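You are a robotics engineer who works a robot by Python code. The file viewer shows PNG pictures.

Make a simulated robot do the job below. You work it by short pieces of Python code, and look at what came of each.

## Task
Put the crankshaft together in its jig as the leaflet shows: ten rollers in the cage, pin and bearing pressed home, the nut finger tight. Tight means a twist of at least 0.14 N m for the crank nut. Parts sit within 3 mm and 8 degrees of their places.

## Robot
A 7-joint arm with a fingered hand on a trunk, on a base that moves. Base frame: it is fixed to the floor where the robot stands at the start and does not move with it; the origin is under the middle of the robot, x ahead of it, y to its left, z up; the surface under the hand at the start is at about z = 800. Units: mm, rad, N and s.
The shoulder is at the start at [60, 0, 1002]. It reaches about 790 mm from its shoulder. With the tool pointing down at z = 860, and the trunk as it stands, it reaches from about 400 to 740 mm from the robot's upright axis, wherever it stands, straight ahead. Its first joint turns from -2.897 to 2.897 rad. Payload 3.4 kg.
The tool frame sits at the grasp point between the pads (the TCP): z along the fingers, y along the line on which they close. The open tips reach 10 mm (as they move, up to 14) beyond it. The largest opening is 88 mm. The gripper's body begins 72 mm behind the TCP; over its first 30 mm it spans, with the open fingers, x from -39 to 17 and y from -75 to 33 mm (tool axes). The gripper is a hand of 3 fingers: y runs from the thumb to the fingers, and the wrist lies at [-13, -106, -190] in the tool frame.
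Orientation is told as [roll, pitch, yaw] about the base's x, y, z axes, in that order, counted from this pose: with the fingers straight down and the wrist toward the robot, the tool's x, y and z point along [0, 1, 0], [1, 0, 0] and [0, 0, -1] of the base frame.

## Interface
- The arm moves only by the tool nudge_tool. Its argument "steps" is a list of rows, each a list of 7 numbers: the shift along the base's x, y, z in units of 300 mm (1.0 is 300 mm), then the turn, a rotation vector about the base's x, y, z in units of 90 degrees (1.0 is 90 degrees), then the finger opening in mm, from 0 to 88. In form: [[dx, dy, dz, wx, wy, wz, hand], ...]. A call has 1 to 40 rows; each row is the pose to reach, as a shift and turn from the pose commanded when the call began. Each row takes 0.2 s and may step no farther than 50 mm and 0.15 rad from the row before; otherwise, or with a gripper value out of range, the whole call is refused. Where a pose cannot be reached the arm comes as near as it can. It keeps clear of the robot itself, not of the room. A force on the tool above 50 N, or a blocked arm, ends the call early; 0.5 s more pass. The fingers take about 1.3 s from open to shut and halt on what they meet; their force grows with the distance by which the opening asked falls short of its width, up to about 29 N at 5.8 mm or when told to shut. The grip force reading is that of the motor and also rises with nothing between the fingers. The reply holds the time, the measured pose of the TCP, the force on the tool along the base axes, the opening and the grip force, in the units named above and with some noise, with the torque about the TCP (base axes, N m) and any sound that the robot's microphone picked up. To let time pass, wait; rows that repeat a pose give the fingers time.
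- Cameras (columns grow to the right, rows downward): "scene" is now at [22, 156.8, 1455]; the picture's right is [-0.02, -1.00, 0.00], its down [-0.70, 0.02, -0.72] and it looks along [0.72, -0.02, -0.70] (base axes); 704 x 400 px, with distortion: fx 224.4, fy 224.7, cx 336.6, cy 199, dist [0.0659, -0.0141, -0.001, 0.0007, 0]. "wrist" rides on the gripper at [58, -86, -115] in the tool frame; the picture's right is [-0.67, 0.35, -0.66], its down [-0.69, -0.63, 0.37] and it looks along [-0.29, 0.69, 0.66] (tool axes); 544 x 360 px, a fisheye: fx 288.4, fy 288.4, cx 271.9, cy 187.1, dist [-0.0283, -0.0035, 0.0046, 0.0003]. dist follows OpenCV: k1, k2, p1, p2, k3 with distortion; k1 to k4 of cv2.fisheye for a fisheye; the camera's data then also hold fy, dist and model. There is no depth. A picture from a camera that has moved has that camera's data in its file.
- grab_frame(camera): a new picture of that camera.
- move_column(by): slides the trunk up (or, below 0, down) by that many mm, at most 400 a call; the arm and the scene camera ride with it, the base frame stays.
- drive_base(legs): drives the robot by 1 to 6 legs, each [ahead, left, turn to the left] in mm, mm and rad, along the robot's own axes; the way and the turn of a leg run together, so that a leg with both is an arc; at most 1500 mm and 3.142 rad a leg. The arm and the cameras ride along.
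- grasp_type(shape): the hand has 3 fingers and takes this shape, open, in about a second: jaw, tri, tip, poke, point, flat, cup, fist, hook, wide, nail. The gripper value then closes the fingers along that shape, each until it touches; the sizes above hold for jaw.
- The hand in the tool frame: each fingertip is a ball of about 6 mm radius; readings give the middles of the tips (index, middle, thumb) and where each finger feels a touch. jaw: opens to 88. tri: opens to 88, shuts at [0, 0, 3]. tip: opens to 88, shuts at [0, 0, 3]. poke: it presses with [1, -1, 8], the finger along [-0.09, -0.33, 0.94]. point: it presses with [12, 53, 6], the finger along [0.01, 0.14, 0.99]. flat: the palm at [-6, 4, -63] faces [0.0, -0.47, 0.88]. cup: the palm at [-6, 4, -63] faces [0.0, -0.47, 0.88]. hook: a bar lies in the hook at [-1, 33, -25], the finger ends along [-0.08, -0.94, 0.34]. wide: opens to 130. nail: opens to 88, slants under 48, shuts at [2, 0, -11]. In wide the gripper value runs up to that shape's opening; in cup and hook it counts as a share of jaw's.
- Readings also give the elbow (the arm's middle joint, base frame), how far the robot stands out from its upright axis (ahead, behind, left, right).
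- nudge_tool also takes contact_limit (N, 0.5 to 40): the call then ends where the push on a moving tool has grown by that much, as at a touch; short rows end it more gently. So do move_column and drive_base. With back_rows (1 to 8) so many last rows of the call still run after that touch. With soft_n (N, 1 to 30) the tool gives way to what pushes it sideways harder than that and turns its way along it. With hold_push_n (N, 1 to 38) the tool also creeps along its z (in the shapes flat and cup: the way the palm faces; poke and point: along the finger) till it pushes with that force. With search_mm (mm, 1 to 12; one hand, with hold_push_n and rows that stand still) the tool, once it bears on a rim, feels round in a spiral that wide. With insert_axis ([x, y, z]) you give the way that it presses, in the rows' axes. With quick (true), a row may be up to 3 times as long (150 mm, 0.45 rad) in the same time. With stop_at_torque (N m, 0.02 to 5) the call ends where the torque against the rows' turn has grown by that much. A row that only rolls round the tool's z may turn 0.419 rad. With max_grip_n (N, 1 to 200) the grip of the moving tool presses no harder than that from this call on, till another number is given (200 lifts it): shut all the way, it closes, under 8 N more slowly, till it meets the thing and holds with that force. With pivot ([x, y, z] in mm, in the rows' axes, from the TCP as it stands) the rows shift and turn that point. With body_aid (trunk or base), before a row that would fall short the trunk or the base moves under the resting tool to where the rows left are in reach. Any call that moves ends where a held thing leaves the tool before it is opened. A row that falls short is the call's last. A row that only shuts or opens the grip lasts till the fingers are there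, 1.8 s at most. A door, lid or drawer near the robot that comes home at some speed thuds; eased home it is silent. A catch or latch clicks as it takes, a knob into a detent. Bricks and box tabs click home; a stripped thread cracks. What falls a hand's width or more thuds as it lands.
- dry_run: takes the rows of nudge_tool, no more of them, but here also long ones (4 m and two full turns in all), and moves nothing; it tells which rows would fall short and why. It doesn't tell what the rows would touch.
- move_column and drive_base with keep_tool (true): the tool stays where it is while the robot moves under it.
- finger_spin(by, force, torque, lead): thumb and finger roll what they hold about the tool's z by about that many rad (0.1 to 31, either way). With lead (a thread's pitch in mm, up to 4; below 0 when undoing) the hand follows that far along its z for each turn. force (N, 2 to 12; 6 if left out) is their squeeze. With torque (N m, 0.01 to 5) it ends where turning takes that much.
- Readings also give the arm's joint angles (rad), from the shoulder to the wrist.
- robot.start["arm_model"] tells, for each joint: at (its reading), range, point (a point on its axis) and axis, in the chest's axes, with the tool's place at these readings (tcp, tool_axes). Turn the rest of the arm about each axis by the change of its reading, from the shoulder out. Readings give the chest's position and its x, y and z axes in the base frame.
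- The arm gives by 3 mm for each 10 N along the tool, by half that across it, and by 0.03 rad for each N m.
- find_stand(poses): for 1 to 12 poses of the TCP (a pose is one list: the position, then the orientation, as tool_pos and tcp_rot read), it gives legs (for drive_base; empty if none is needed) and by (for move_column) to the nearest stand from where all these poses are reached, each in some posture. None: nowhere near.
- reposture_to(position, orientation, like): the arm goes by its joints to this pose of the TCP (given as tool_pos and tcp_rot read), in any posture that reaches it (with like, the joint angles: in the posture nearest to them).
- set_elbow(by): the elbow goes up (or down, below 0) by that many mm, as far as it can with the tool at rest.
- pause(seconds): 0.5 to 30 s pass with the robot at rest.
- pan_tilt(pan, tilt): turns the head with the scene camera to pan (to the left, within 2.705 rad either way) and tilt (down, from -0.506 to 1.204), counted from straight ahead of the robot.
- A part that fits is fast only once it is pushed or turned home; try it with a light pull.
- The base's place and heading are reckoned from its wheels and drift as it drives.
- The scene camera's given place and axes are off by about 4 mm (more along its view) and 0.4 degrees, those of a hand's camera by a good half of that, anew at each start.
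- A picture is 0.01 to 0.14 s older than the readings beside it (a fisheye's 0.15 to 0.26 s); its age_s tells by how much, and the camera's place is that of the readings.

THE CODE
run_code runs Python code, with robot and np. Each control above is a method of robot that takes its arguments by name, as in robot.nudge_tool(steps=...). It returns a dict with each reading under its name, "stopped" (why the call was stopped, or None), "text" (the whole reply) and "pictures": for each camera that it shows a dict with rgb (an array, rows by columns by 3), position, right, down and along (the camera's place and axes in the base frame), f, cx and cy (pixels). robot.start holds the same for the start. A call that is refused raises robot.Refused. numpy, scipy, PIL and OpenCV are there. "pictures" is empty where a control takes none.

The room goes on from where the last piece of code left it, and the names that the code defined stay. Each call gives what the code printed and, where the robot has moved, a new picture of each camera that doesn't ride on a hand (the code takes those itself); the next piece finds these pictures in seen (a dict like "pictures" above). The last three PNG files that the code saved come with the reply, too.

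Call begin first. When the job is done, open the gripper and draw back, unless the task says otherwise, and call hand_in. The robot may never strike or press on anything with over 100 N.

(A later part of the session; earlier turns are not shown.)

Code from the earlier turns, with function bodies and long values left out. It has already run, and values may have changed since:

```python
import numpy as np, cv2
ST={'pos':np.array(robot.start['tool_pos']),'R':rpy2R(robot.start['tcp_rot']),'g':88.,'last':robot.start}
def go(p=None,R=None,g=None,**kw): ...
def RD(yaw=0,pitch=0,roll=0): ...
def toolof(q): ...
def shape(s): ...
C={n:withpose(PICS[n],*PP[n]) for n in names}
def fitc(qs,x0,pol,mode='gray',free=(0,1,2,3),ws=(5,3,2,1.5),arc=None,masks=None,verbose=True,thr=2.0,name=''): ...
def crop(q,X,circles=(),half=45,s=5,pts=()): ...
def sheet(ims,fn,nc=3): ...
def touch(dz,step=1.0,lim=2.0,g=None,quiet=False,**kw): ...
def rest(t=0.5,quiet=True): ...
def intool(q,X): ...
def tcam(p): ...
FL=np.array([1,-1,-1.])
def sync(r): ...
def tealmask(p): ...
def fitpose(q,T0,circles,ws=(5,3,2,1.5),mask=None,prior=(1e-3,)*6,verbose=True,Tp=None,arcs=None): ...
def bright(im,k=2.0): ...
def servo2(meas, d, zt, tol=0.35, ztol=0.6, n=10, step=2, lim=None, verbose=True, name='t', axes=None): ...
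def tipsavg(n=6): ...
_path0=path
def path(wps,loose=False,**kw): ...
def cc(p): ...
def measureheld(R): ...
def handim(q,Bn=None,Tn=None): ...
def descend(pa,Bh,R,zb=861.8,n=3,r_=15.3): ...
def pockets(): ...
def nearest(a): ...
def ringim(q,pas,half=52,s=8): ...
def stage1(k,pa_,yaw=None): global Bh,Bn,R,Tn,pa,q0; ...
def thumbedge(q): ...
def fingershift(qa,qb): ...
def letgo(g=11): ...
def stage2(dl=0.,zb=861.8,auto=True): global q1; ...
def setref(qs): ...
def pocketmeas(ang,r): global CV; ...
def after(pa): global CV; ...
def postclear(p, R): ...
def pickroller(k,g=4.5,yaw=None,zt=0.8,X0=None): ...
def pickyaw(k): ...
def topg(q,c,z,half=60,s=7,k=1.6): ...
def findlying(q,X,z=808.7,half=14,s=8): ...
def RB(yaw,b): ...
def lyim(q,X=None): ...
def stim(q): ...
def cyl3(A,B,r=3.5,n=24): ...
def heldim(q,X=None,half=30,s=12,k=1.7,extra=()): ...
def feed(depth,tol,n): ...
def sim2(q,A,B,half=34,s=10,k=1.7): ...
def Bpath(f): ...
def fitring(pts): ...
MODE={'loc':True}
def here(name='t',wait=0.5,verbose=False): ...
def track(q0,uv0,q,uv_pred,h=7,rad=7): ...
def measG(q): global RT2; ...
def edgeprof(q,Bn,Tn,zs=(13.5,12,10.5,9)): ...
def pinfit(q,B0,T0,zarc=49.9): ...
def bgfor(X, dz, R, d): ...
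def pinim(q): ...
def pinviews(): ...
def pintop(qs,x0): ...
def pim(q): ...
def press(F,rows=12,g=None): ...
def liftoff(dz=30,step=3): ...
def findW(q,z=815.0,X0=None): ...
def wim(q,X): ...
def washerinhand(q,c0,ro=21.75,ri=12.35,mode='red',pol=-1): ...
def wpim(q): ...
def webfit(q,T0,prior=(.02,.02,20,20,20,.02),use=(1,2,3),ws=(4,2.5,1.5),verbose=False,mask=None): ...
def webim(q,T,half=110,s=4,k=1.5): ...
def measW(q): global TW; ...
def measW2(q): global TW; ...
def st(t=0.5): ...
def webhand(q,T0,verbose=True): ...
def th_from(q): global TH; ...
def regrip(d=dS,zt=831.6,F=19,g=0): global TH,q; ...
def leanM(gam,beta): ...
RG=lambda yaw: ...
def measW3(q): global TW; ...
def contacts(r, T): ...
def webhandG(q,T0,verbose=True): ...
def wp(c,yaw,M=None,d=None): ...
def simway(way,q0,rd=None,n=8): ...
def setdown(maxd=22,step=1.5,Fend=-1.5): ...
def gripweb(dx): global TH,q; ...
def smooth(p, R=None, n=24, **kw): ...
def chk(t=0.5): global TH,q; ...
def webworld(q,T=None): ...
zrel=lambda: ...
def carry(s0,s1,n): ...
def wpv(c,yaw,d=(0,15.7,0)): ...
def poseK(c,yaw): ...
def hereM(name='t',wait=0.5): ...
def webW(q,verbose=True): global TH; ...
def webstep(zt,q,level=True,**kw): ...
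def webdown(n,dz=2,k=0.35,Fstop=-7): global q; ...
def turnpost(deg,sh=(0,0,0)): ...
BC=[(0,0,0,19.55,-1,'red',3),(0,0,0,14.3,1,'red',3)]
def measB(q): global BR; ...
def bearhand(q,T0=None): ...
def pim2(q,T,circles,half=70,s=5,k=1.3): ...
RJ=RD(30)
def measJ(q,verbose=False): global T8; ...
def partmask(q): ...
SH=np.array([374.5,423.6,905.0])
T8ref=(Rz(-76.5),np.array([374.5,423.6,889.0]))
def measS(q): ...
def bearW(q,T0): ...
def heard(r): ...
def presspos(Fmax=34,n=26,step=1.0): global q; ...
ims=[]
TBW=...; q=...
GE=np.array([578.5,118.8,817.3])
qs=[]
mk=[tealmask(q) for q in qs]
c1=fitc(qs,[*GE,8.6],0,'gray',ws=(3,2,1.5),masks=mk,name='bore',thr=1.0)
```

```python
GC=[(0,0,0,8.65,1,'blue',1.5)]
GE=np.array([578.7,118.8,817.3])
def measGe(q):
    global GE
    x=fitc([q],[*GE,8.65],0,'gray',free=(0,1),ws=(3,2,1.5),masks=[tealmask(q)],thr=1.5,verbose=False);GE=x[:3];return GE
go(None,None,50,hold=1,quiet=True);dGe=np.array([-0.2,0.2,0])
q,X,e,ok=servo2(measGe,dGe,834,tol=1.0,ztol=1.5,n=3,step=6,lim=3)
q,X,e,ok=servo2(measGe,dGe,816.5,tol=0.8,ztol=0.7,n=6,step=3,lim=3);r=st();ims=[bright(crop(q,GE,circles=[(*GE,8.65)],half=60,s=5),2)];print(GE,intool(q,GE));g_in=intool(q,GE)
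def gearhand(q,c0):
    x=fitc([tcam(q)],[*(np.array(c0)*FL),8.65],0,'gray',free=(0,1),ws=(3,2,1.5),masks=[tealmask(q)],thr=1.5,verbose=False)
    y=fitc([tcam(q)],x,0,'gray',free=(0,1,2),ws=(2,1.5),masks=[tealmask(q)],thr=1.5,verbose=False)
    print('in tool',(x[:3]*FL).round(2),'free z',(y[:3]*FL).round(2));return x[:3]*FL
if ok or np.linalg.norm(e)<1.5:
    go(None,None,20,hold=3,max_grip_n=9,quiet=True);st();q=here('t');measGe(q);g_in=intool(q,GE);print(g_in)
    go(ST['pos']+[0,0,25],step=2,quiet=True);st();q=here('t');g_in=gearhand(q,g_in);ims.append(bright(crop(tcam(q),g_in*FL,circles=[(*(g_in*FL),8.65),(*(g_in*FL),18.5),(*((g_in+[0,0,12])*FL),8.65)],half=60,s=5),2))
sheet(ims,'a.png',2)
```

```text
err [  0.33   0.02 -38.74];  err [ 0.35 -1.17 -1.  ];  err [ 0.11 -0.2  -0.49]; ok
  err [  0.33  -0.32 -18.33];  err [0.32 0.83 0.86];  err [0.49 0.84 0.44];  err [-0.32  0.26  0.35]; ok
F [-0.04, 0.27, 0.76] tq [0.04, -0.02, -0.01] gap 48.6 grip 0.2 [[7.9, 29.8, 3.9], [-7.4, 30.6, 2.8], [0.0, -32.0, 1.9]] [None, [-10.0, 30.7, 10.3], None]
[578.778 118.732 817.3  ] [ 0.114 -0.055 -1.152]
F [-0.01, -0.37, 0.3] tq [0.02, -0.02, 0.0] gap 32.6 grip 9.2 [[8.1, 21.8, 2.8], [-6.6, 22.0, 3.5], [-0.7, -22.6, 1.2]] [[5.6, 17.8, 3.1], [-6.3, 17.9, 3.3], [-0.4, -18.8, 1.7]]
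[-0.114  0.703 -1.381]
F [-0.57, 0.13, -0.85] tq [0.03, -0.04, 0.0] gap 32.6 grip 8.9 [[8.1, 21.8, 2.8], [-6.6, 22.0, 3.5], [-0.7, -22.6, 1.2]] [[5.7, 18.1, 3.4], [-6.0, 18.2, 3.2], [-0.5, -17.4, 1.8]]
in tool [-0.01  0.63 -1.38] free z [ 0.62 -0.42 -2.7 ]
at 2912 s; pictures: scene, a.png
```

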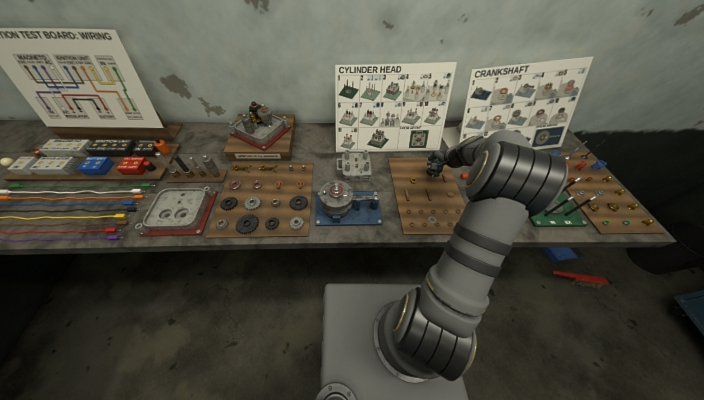

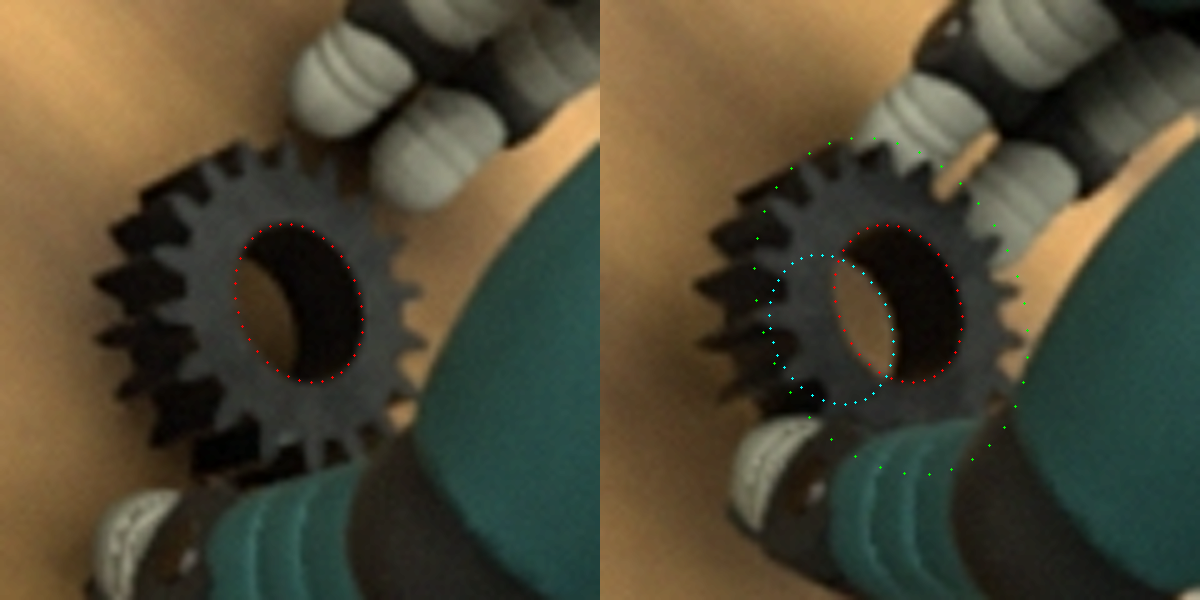

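```python
PM={'r':19.5,'z':(-1.5,11)}
path([([570,125,960],None,None),([470,300,985],RD(25),None),([378,420,970],RJ,None)],step=18,astep=0.06,quiet=True);print(ST['last']['joint angles'])
def measS(q,verbose=False):
    mk=np.maximum(tealmask(q),partmask(q))
    circs=[(0,0,0,51.5,-1,'gray',3),(0,0,15.9,19.55,-1,'red',3),(0,0,15.9,14.3,1,'red',3)]
    T,o=fitpose(q,(np.eye(3),np.r_[SH[:2],888.9]),circs,mask=mk,ws=(3,2,1.5),prior=(.1,.1,3,5,5,20),verbose=verbose);return np.r_[T[1][:2],917.]
q=here('t');X=measS(q,True);SH=X;g_in=gearhand(q,g_in)
dBh=g_in+[0,0,12];ims=[]
for zt,tol in((947,1.0),(932,0.4)):
    q,X,e,ok=servo2(measS,dBh,zt,tol=tol,ztol=1.0,n=6,step=2,lim=2.5);print(X.round(2));ims.append(bright(crop(q,toolof(q)[0],circles=[(*X[:2],904.8,19.55),(*X[:2],932.5,4.9)],half=70,s=4),1.6))
    if not ok and np.linalg.norm(e)>1.2:break
st();sheet(ims,'a.png',2);print(ST['last']['joint angles'])
```

```text
[-0.07, -0.113, 0.295, 2.152, -0.005, 0.461, 0.063]
pose t [375.    423.827 889.046] rot deg [ 0.02  -0.007  0.   ] [44, 63, 63] 0.12
in tool [-0.32  0.8  -1.38] free z [-0.13  0.48 -1.77]
  err [ -1.75   2.39 -23.79];  err [-0.64  2.44 -1.  ];  err [-0.93  1.4  -0.  ];  err [ 0.25  0.29 -0.15]; ok
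[375.2  423.94 917.  ]
  err [  0.27   0.33 -15.27];  err [-1.14 -0.13  0.8 ];  err [-0.08 -0.19 -1.21];  err [ 0.8  -0.38  0.9 ];  err [ 0.06 -0.19  0.65]; ok
[374.96 423.53 917.  ]
F [-0.09, -0.69, -0.66] tq [0.0, -0.01, 0.01] gap 31.2 grip 8.8 [[6.7, 21.0, 3.0], [-7.1, 21.5, 2.9], [-0.4, -22.7, 2.3]] [[7.3, 18.6, 2.8], [-6.6, 16.7, 3.0], [0.0, -18.0, 1.9]]
[-0.061, -0.044, 0.323, 2.22, -0.094, 0.326, 0.155]
at 2933 s; pictures: scene, a.png
```

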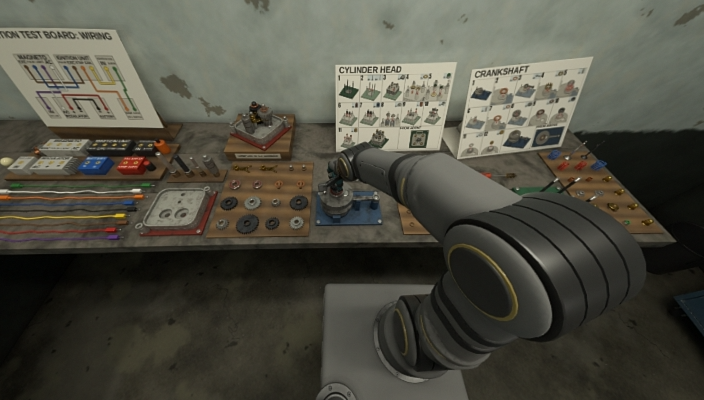

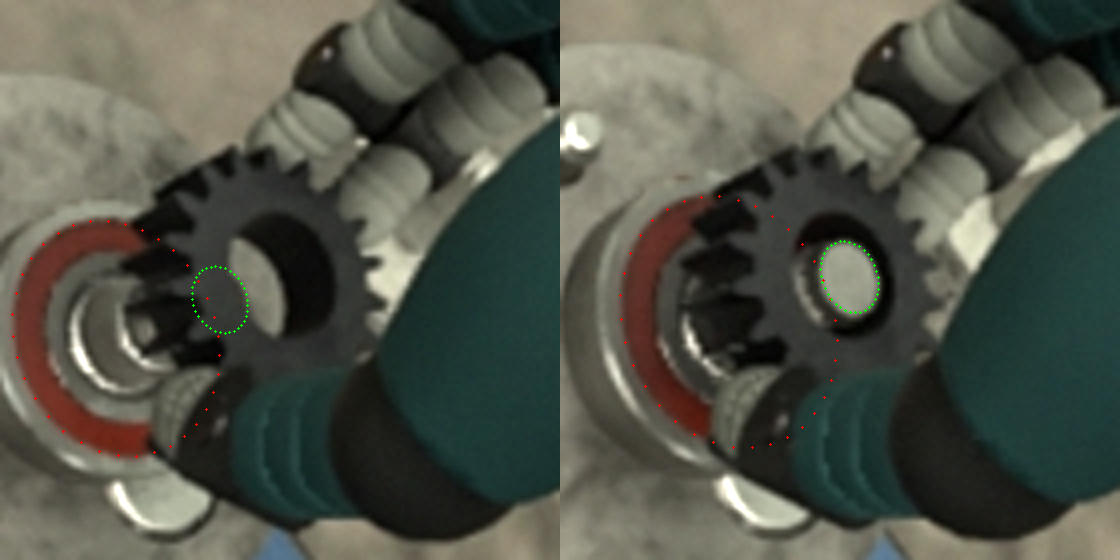

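```python
def boreshaft(q):
    t,Rm=toolof(q);gw=t+Rm@g_in
    b=fitc([q],[*gw,8.65],1,'gray',free=(0,1),ws=(2,1.5),thr=1.5,verbose=False);s_=fitc([q],[*SH[:2],932.5,4.9],-1,'gray',free=(0,1),ws=(2.5,1.5),thr=3,verbose=False)
    print('bore',b.round(2),'shaft',s_.round(2),'err',(s_-b)[:2].round(2),'in tool',intool(q,b).round(2));return b,s_
b,s_=boreshaft(q);ims=[bright(crop(q,b,circles=[b,s_],half=30,s=8),1.6)]
e=(s_-b)[:2]
if np.linalg.norm(e)>0.5:
    go(ST['pos']+[e[0],e[1],0],quiet=True);q=here('t');b,s_=boreshaft(q);ims.append(bright(crop(q,b,circles=[b,s_],half=30,s=8),1.6))
for i in range(10):
    r=touch(2,step=0.5,lim=3,quiet=True);r2=st();q=here('t');t,Rm=toolof(q);print(' tcp',t.round(1),heard(r))
    if r['stopped'] or r2['mean force'][2]>2.0 or r2['finger_gap']<27 or t[2]<916.3:break
ims.append(bright(crop(q,t,half=60,s=4),1.6));sheet(ims,'a.png',3)
```

```text
bore [374.02 424.06 932.72   8.65] shaft [374.67 423.3  932.5    4.9 ] err [ 0.65 -0.76] in tool [ 0.4   0.15 -1.38]
bore [374.99 422.24 933.12   8.65] shaft [375.48 422.58 932.5    4.9 ] err [0.48 0.34] in tool [ 0.39  0.19 -1.38]
F [0.23, 0.24, -0.66] tq [0.01, 0.01, -0.01] gap 31.2 grip 8.6 [[6.7, 21.0, 3.0], [-7.1, 21.5, 2.9], [-0.4, -22.7, 2.3]] [[6.8, 18.1, 3.5], [-5.6, 16.3, 2.7], [-0.5, -19.1, 1.6]]
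 tcp [374.9 421.9 930.2] {}
F [0.13, 0.26, -0.45] tq [0.02, -0.02, 0.0] gap 32.5 grip 9.4 [[6.2, 21.2, 2.3], [-7.1, 21.5, 2.9], [0.6, -21.8, 2.1]] [[5.6, 18.6, 2.6], [-6.5, 17.0, 2.4], [1.2, -17.9, 1.7]]
 tcp [374.7 422.6 928. ] {}
F [0.19, 0.62, 0.18] tq [0.02, 0.0, 0.01] gap 31.6 grip 9.1 [[8.4, 20.7, 3.1], [-7.1, 21.5, 2.9], [-0.3, -22.2, 2.2]] [[7.7, 17.8, 3.1], [-6.6, 17.0, 3.4], [-0.2, -17.4, 1.4]]
 tcp [374.7 422.8 925.7] {}
F [0.4, 0.95, 0.72] tq [0.02, -0.04, 0.01] gap 32.1 grip 8.9 [[8.4, 20.7, 3.1], [-8.6, 21.9, 3.2], [0.9, -21.8, 2.6]] [[7.1, 18.7, 2.7], [-7.0, 17.5, 2.9], [1.7, -17.9, 1.7]]
 tcp [375.3 422.5 924.6] {}
F [0.7, 0.95, -0.26] tq [0.03, -0.02, -0.02] gap 31.9 grip 8.6 [[8.4, 20.7, 3.1], [-6.9, 22.6, 2.3], [0.7, -22.1, 3.0]] [[6.1, 17.9, 2.7], [-6.1, 18.4, 3.0], [-0.4, -17.8, 1.9]]
 tcp [375.2 422.3 920.8] {}
F [0.89, 0.7, -0.04] tq [-0.02, -0.01, 0.0] gap 31.4 grip 8.9 [[6.9, 21.7, 3.3], [-7.8, 20.8, 3.0], [0.5, -22.0, 2.3]] [[6.0, 18.5, 2.7], [-6.6, 17.9, 3.2], [1.2, -17.3, 1.8]]
 tcp [375.1 421.8 919.3] {}
F [1.48, 0.6, -0.1] tq [0.0, -0.03, -0.01] gap 31.6 grip 8.7 [[8.6, 21.2, 4.2], [-7.3, 21.3, 2.3], [-0.4, -21.6, 2.0]] [[7.0, 17.9, 3.8], [-6.6, 17.1, 2.9], [0.4, -17.6, 1.7]]
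 tcp [374.5 423.4 917.9] {}
F [1.38, 0.87, 0.64] tq [0.03, 0.02, 0.01] gap 31.3 grip 9.2 [[7.2, 22.7, 4.6], [-8.4, 21.5, 3.1], [0.2, -22.4, 1.7]] [[7.3, 19.3, 4.7], [-5.9, 18.4, 3.3], [0.1, -17.8, 1.9]]
 tcp [374.3 423.3 915.4] {}
at 2954 s; pictures: scene, a.png
```

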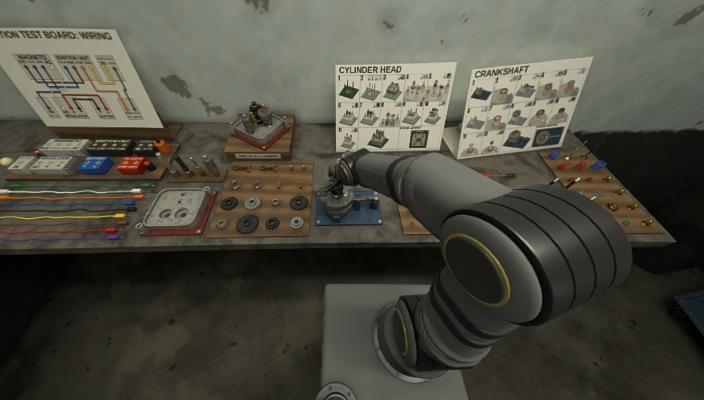

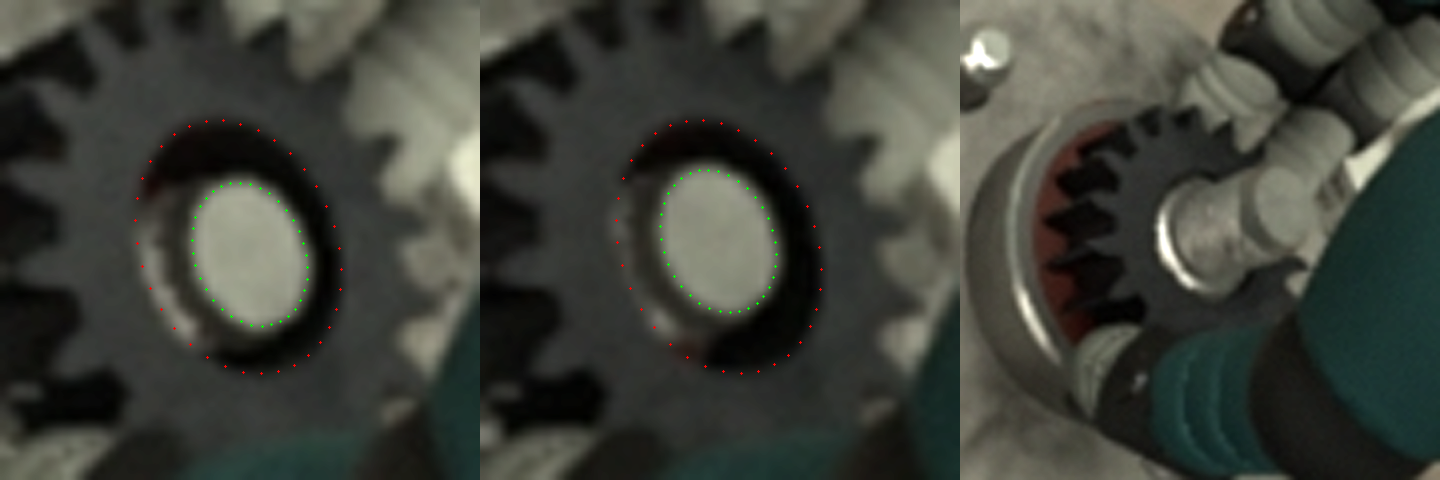

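```python
print(st())
```

```text
F [1.41, 1.2, 0.78] tq [0.02, -0.04, 0.05] gap 30.9 grip 9.2 [[6.9, 22.2, 2.3], [-8.4, 21.5, 3.1], [0.2, -22.4, 1.7]] [[5.4, 18.3, 2.4], [-7.3, 18.1, 4.5], [-0.2, -17.9, 2.0]]
{'stopped': None, 'text': 'clock: 2957.6\ntool_pos: [372.4, 426.1, 916.0]\ntcp_rot: [0.0, 0.007, 0.536]\nft_force: [1.8, 1.6, 0.5]\nmean force: [1.41, 1.2, 0.78]\nft_torque: [0.02, -0.04, 0.05]\nfinger_gap: 30.9\ngrip_force: 9.2\nshape: tri\nfingertips: [[6.9, 22.2, 2.3], [-8.4, 21.5, 3.1], [0.2, -22.4, 1.7]]\ntouch: [[5.4, 18.3, 2.4], [-7.3, 18.1, 4.5], [-0.2, -17.9, 2.0]]\njoint angles: [-0.059, -0.01, 0.326, 2.244, -0.15, 0.271, 0.204]\nelbow: [72.3, 209.4, 1269.2]\ntrunk travel left (down, up): [-483.0, 107.0]\nrobot x, y, heading: [-12.3, 176.6, 0.22]\nstands out: [485.0, 275.0, 279.0, 271.0]\nchest position: [-14.3, 179.2, 1010.5]\nchest axes: [[0.9755, 0.2202, 0.0003], [-0.2202, 0.9755, -0.0008], [-0.0005, 0.0007, 1.0]]\nhead pan, tilt: [0.0, 0.949]\nstops so far: 1, the hardest at 61 N', 'clock': 2957.6, 'tool_pos': [372.4, 426.1, 916.0], 'tcp_rot': [0.0, 0.007, 0.536], 'ft_force': [1.8, 1.6, 0.5], 'mean force': [1.41, 1.2, 0.78], 'ft_torque': [0.02, -0.04, 0.05], 'finger_gap': 30.9, 'grip_force': 9.2, 'shape': 'tri', 'fingertips': [[6.9, 22.2, 2.3], [-8.4, 21.5, 3.1], [0.2, -22.4, 1.7]], 'touch': [[5.4, 18.3, 2.4], [-7.3, 18.1, 4.5], [-0.2, -17.9, 2.0]], 'joint angles': [-0.059, -0.01, 0.326, 2.244, -0.15, 0.271, 0.204], 'elbow': [72.3, 209.4, 1269.2], 'trunk travel left (down, up)': [-483.0, 107.0], 'robot x, y, heading': [-12.3, 176.6, 0.22], 'stands out': [485.0, 275.0, 279.0, 271.0], 'chest position': [-14.3, 179.2, 1010.5], 'chest axes': [[0.9755, 0.2202, 0.0003], [-0.2202, 0.9755, -0.0008], [-0.0005, 0.0007, 1.0]], 'head pan, tilt': [0.0, 0.949], 'stops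 so far': '1, the hardest at 61 N', 'pictures': {}}
at 2958 s; pictures: scene
```

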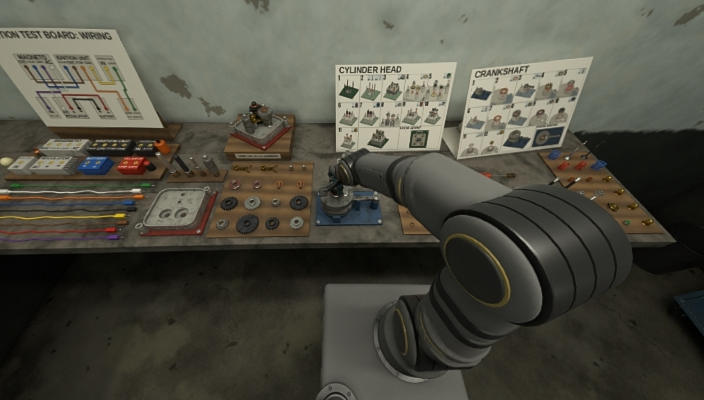

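```python
print(ST['pos'],ST['g'])
r=go(None,None,50.,quiet=True);r=rest(0.5);print(r['mean force'],r['fingertips'],r.get('touch'))
r=go(ST['pos']+[0,0,35],None,None,step=5,quiet=True,contact_limit=5);print(r['stopped'])
q=here('g1')
from PIL import Image
Image.fromarray(q['rgb']).resize((1088,720),Image.LANCZOS).save('a.png')
```

```text
[375.769 424.058 914.484] 20
[0.32, -0.08, 0.09] [[7.1, 31.3, 2.6], [-8.8, 31.1, 2.7], [-0.5, -31.8, 2.2]] None
None
at 2963 s; pictures: scene, a.png
```

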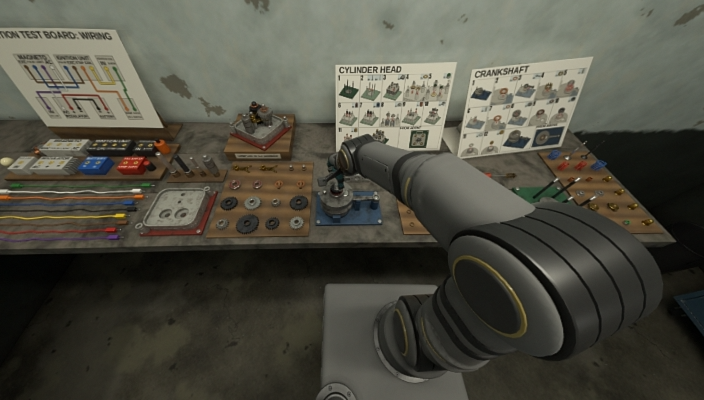

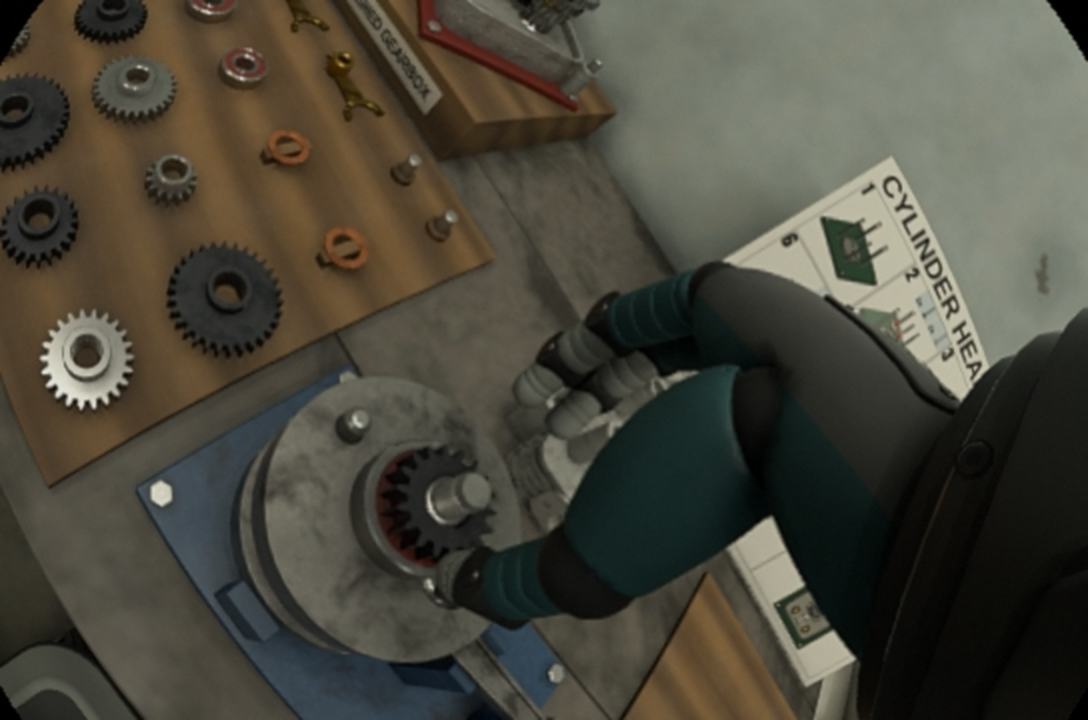

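```python
ims=[]
def gim(q):
    s=measS(q);print(s)
    return bright(crop(q,[s[0],s[1],917],[(s[0],s[1],917,18.5),(s[0],s[1],917,8.5),(s[0],s[1],932.5,4.9)],half=45,s=6),1.6)
PM0=dict(PM);print(PM);PM['r']=0.1
ims.append(gim(C['g1']))
r=go([375,423,975],None,None,quiet=True)
r=go([395,455,975],None,None,quiet=True);q=here('g2');ims.append(gim(q))
r=go([410,480,950],None,None,quiet=True,contact_limit=5);q=here('g3');ims.append(gim(q))
sheet(ims,'a.png',3)
Image.fromarray(q['rgb']).resize((1088,720),Image.LANCZOS).save('b.png')
print(list(C.keys()))
```

```text
{'r': 19.5, 'z': (-1.5, 11)}
[374.637 423.768 917.   ]
[374.519 423.341 917.   ]
[374.56 423.65 917.  ]
['j1', 'b1', 'b2', 'b3', 'b4', 'b5', 'b6', 'b7', 'b8', 'b9', 'j2', 'j3', 'j4', 'j5', 'j6', 'j7', 'c1', 'c2', 'c3', 'c4', 't', 'g1', 'g2', 'k1', 'k2', 'k3', 'k4', 'p1', 'p2', 'p3', 'r1', 'r2', 'r3', 'r4', 'r5', 'r6', 'r7', 'r8', 'r9', 'r10', 'r11', 'p4', 'p5', 'p6', 'c5', 'g3', 'g4', 'bgweb', 'bghole', 'bgblue', 'bgring', 'bgcage', 'bghead', 'h', 'h2', 't2', 't3', 't4', 'v1', 'v2', 'v3', 'v4', 'p', 'w1', 'w2', 'w3', 'w4', 'w5', 'b48', 'b-42', 'w6', 's1', 's2', 'u0', 'u1', 'u2', 'u3', 'u4', 'g88', 'g76', 'g62', 'g45', 'j0', 'ja', 'L0', 'L1', 'L2', 'L3', 'L4', 'L5', 'L6', 'M0', 'M1', 'M2', 'M3', 'M4', 'M5', 'w8', 'w80', 'w81', 'w82', 'br0', 'br1', 'br2', 'ge0', 'ge1', 'ge2']
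at 2968 s; pictures: scene, a.png, b.png
```

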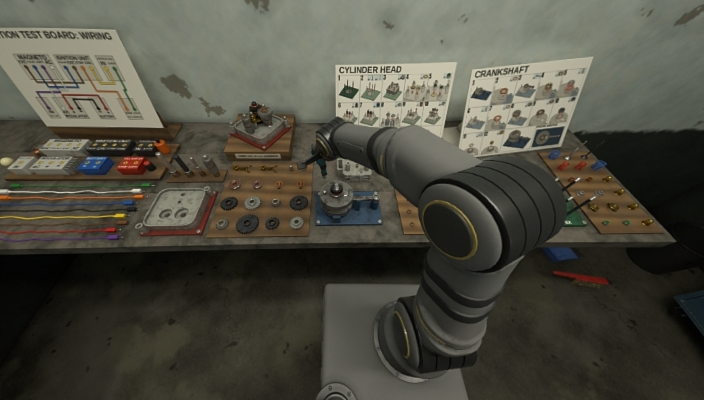

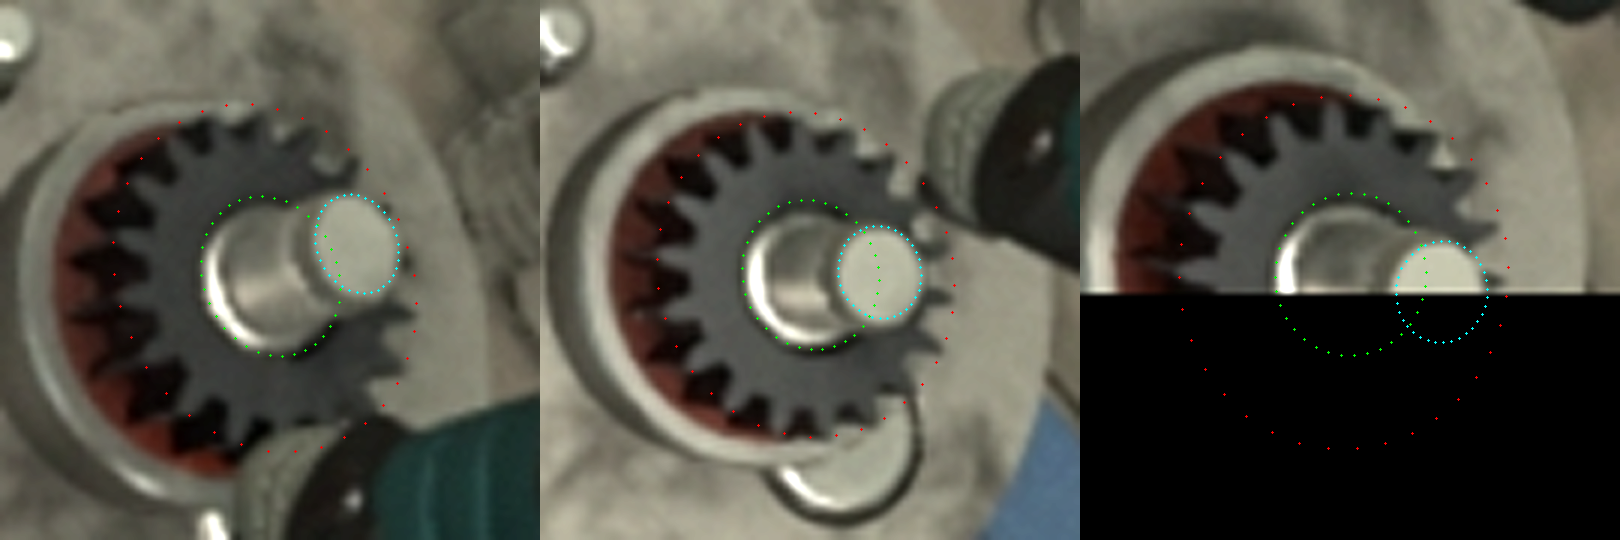

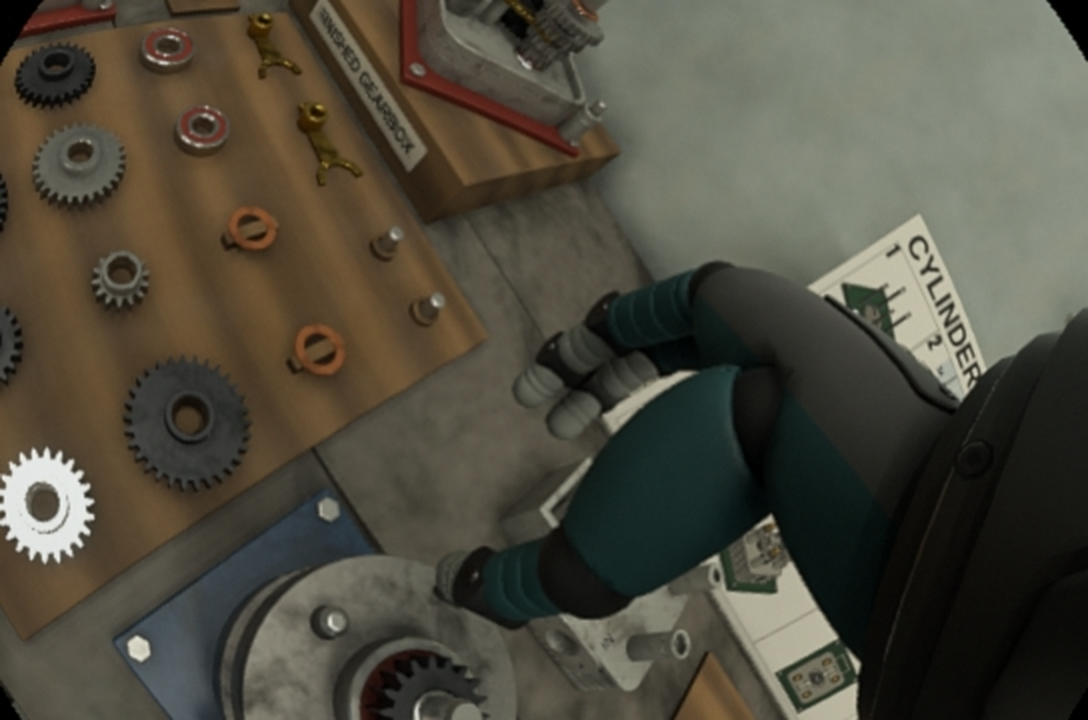

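```python
r=path([([400,450,985],RJ,None),([470,300,985],RD(25),None),([430,140,930],RD(12),None)],quiet=True)
r=shape('nail');r=go(None,None,44.,quiet=True)
r=go([415,120,870],RD(5),None,quiet=True);q=here('sw0');print(r['joint angles'],q.get('nloc'))
Image.fromarray(topg(q,[400,111],807,half=60,s=7)).save('a.png')
Image.fromarray(q['rgb']).resize((1088,720),Image.LANCZOS).save('b.png')
```

```text
[0.363, 0.047, -0.197, 2.367, 1.129, 0.288, -1.463] 263
at 2975 s; pictures: scene, a.png, b.png
```

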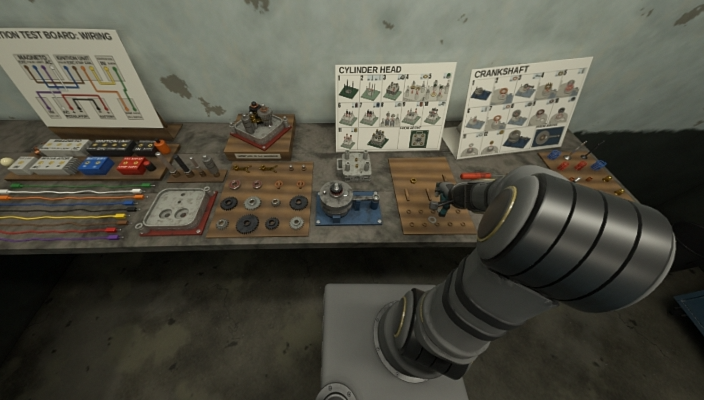

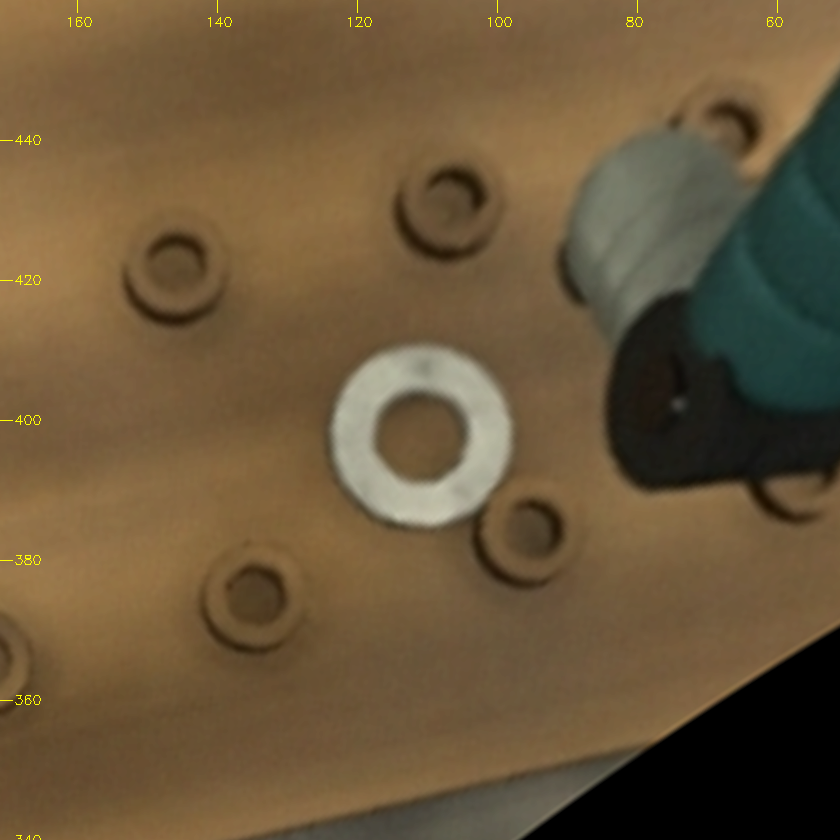

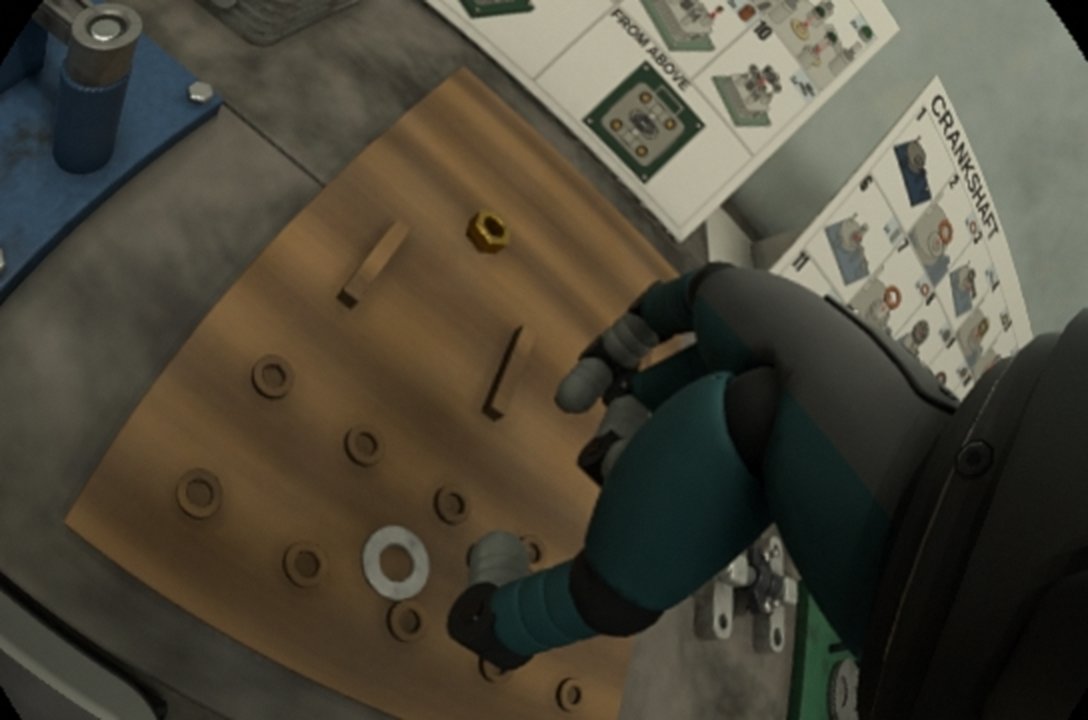

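```python
q=C['sw0'];mk=[tealmask(q)]
sw=fitc([q],[397.5,111.2,807.2,12.75],-1,'blue',free=(0,1,3),masks=mk,ws=(4,2.5,1.5))
sw2=fitc([q],[397.5,111.2,807.2,6.7],1,'blue',free=(0,1,3),masks=mk,ws=(4,2.5,1.5))
r=go([415,120,900],RD(5),None,quiet=True)
r=robot.move_column(by=-120,keep_tool=True);print(r['text'])
```

```text
 [397.722 110.869 807.2    12.745] n 72 med 0.11
 [397.589 110.871 807.2     6.726] n 72 med 0.12
clock: 2978.5
tool_pos: [411.2, 121.4, 902.6]
tcp_rot: [-0.004, 0.002, 0.093]
ft_force: [-0.4, -0.5, 0.2]
ft_torque: [0.0, 0.0, -0.05]
finger_gap: 44.5
grip_force: 0.1
shape: nail
fingertips: [[-0.2, 28.2, -11.5], [-7.9, -2.7, -38.6], [-0.6, -28.5, -11.2]]
joint angles: [0.44, -0.241, -0.103, 2.11, 0.347, 0.698, -0.625]
elbow: [17.0, 193.9, 1149.5]
trunk travel left (down, up): [-363.0, 227.0]
robot x, y, heading: [-12.3, 176.6, 0.22]
stands out: [462.0, 275.0, 279.0, 271.0]
chest position: [-12.9, 178.9, 889.7]
chest axes: [[0.9755, 0.2202, 0.0006], [-0.2202, 0.9755, -0.0004], [-0.0007, 0.0002, 1.0]]
head pan, tilt: [0.0, 0.949]
stops so far: 1, the hardest at 61 N
at 2978 s; pictures: scene
```

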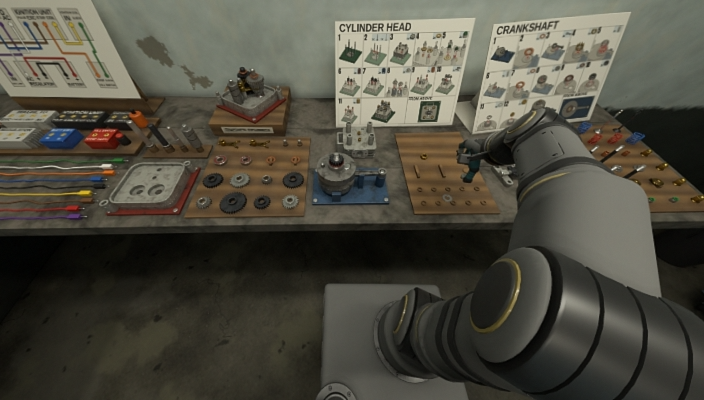

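```python
sync(r);ST['R']=RD(5)
RW=RD(-27)
mN=np.array([1.6,-0.5,-10.7])
r=go([398,111,850],RW,30.5,quiet=True);r=rest(0.5);print(r['joint angles'],r['fingertips'],r['finger_gap'])
q=here('sw1');print(q.get('nloc'),toolof(q)[0],ST['pos'])
def measSW(q):
    mk=[tealmask(q)]
    a=fitc([q],[SWp[0],SWp[1],807.2,12.75],-1,'blue',free=(0,1),masks=mk,ws=(4,2.5,1.5),verbose=False)
    return a[:3]
SWp=[397.7,110.9]
print(measSW(q))
Image.fromarray(q['rgb']).resize((1088,720),Image.LANCZOS).save('b.png')
rg=[(374.5,134.8),(383.6,95.8),(430.3,107),(421,146)]
Image.fromarray(crop(q,[398,111,807],[(397.7,110.9,807.2,12.75)]+[(a,b,808.5,7.5) for a,b in rg],half=90,s=5)).save('a.png')
```

```text
[0.768, -0.283, 0.339, 2.314, -0.154, 0.473, 0.386] [[1.4, 20.8, -10.2], [-7.9, -3.1, -38.8], [1.5, -21.7, -12.8]] 30.7
39 [399.162 110.812 848.226] [398. 111. 850.]
[398.063 111.998 807.2  ]
at 2981 s; pictures: scene, b.png, a.png
```

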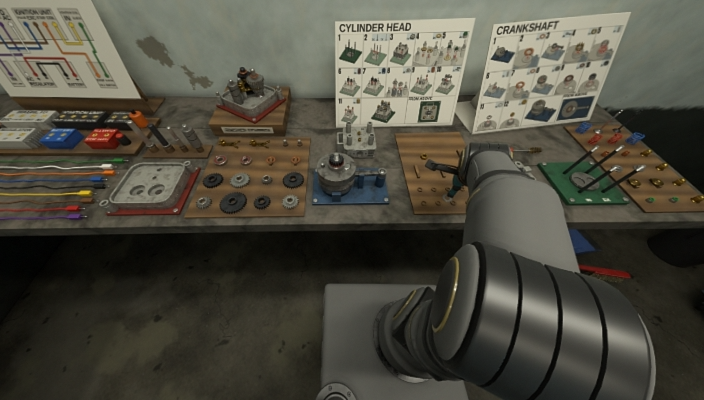

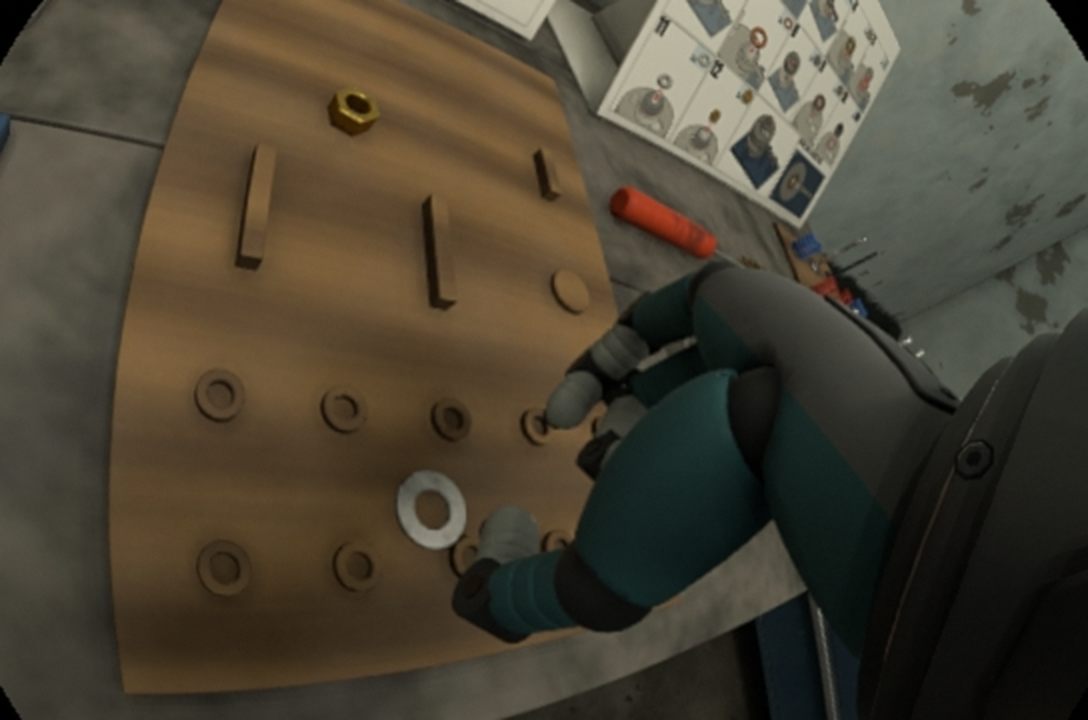

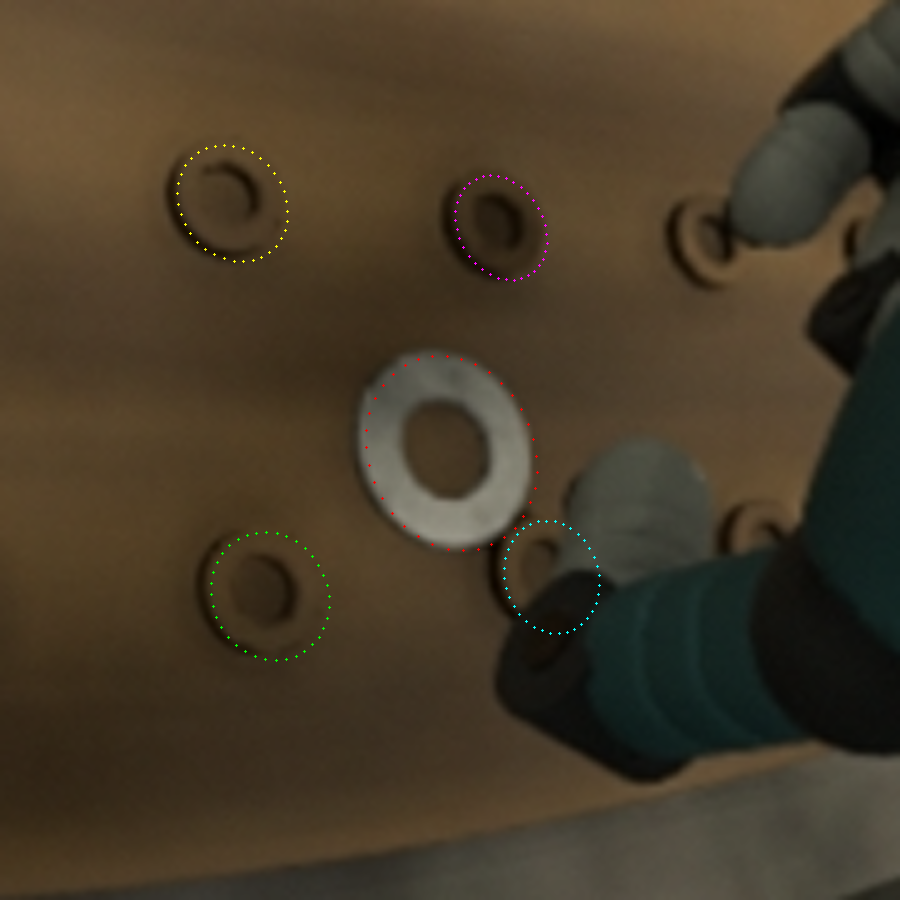

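```python
MODE['loc']=False
def measSW(q,verbose=True):
    global SWp
    mk=tealmask(q)
    a=fitc([q],[SWp[0],SWp[1],807.2,12.75],-1,'blue',free=(0,1),masks=[mk],ws=(7,4,2.5),verbose=False)
    T,o=fitpose(q,(np.eye(3),a[:3]),[(0,0,0,12.75,-1,'blue',3),(0,0,0,6.72,1,'blue',3)],mask=mk,ws=(3,2,1.5),prior=(0.01,0.01,0.3,5,5,20))
    if verbose:print('  2d',a[:3].round(2),'3d',T[1].round(2),end=' ')
    return a[:3]
q=here('sw2');X=measSW(q);print(toolof(q)[0],intool(q,X))
r=go([398,111,825],None,None,quiet=True,step=8);q=here('sw3');X=measSW(q);print(toolof(q)[0],intool(q,X))
Image.fromarray(bright(crop(q,[398,111,807],[(X[0],X[1],807.2,12.75)]+[(a,b,808.5,7.5) for a,b in rg],half=90,s=5),1.5)).save('a.png')
```

```text
pose t [398.026 111.076 805.971] rot deg [ 0.001  0.003 -0.   ] [72, 72] 0.12
  2d [397.7  111.74 807.2 ] 3d [398.03 111.08 805.97] [399.127 110.014 847.332] [ 0.896 -2.059 40.131]
pose t [398.082 112.037 806.817] rot deg [ 0.    -0.001 -0.   ] [57, 72] 0.13
  2d [397.97 112.31 807.2 ] 3d [398.08 112.04 806.82] [398.018 112.123 823.244] [ 0.15  -0.152 16.044]
at 2983 s; pictures: scene, a.png
```

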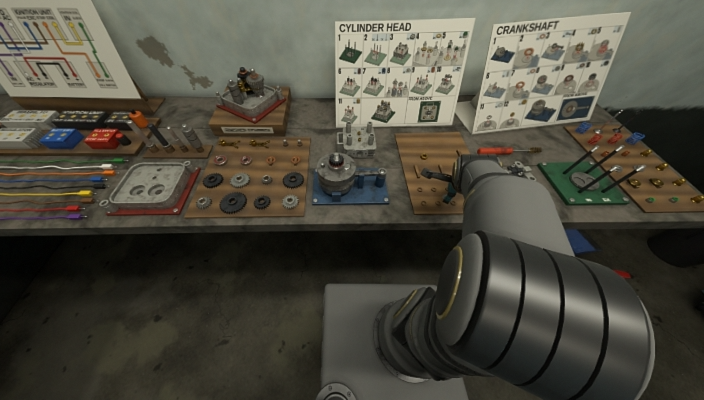

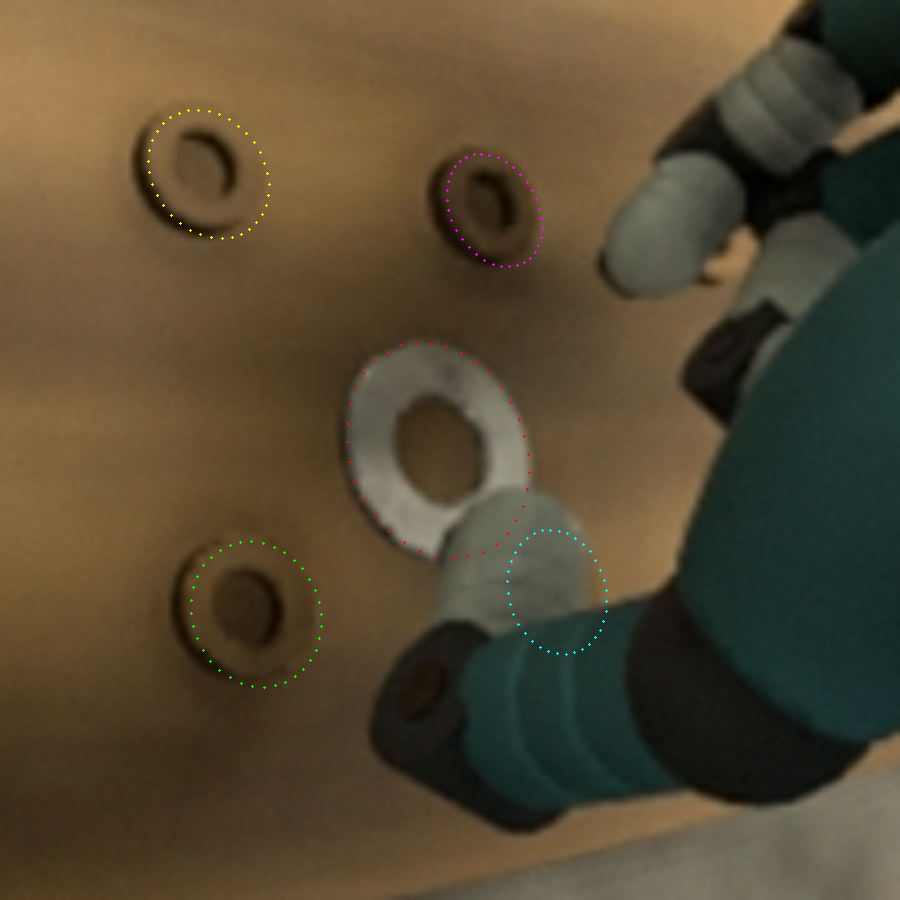

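```python
tipsavg(3)
def measSW(q):
    global SWp
    mk=tealmask(q)
    a=fitc([q],[SWp[0],SWp[1],807.0,12.75],-1,'blue',free=(0,1),masks=[mk],ws=(4,2.5),verbose=False)
    T,o=fitpose(q,(np.eye(3),a[:3]),[(0,0,0,12.75,-1,'blue',3),(0,0,0,6.72,1,'blue',3)],mask=mk,ws=(2,1.5),prior=(0.01,0.01,3,5,5,20),verbose=False)
    return T[1]
SWp=[398.05,112.1]
d=np.array([1.45,-0.45,0])
q,X,e,ok=servo2(measSW,d,809,tol=0.5,ztol=0.8,n=5,step=2,lim=2)
print(X,intool(q,X),ST['pos'])
Image.fromarray(bright(crop(q,[398,111,807],[(X[0],X[1],X[2],12.75)],half=90,s=5),1.5)).save('a.png')
```

```text
tips [[1.4, 20.8, -10.2], [1.5, -21.7, -12.8]] touch None gap 30.7 grip 0.1
  err [ -0.36  -1.43 -14.24];  err [-0.69 -0.52 -0.11];  err [ 0.9  -0.14 -0.75];  err [-0.22  0.43  0.88];  err [-0.47  0.28  0.92];  err [-0.2   0.03 -0.79]; ok
[398.352 111.937 807.022] [ 1.388 -0.643  2.768] [397.152 109.621 811.697]
at 2992 s; pictures: scene, a.png
```

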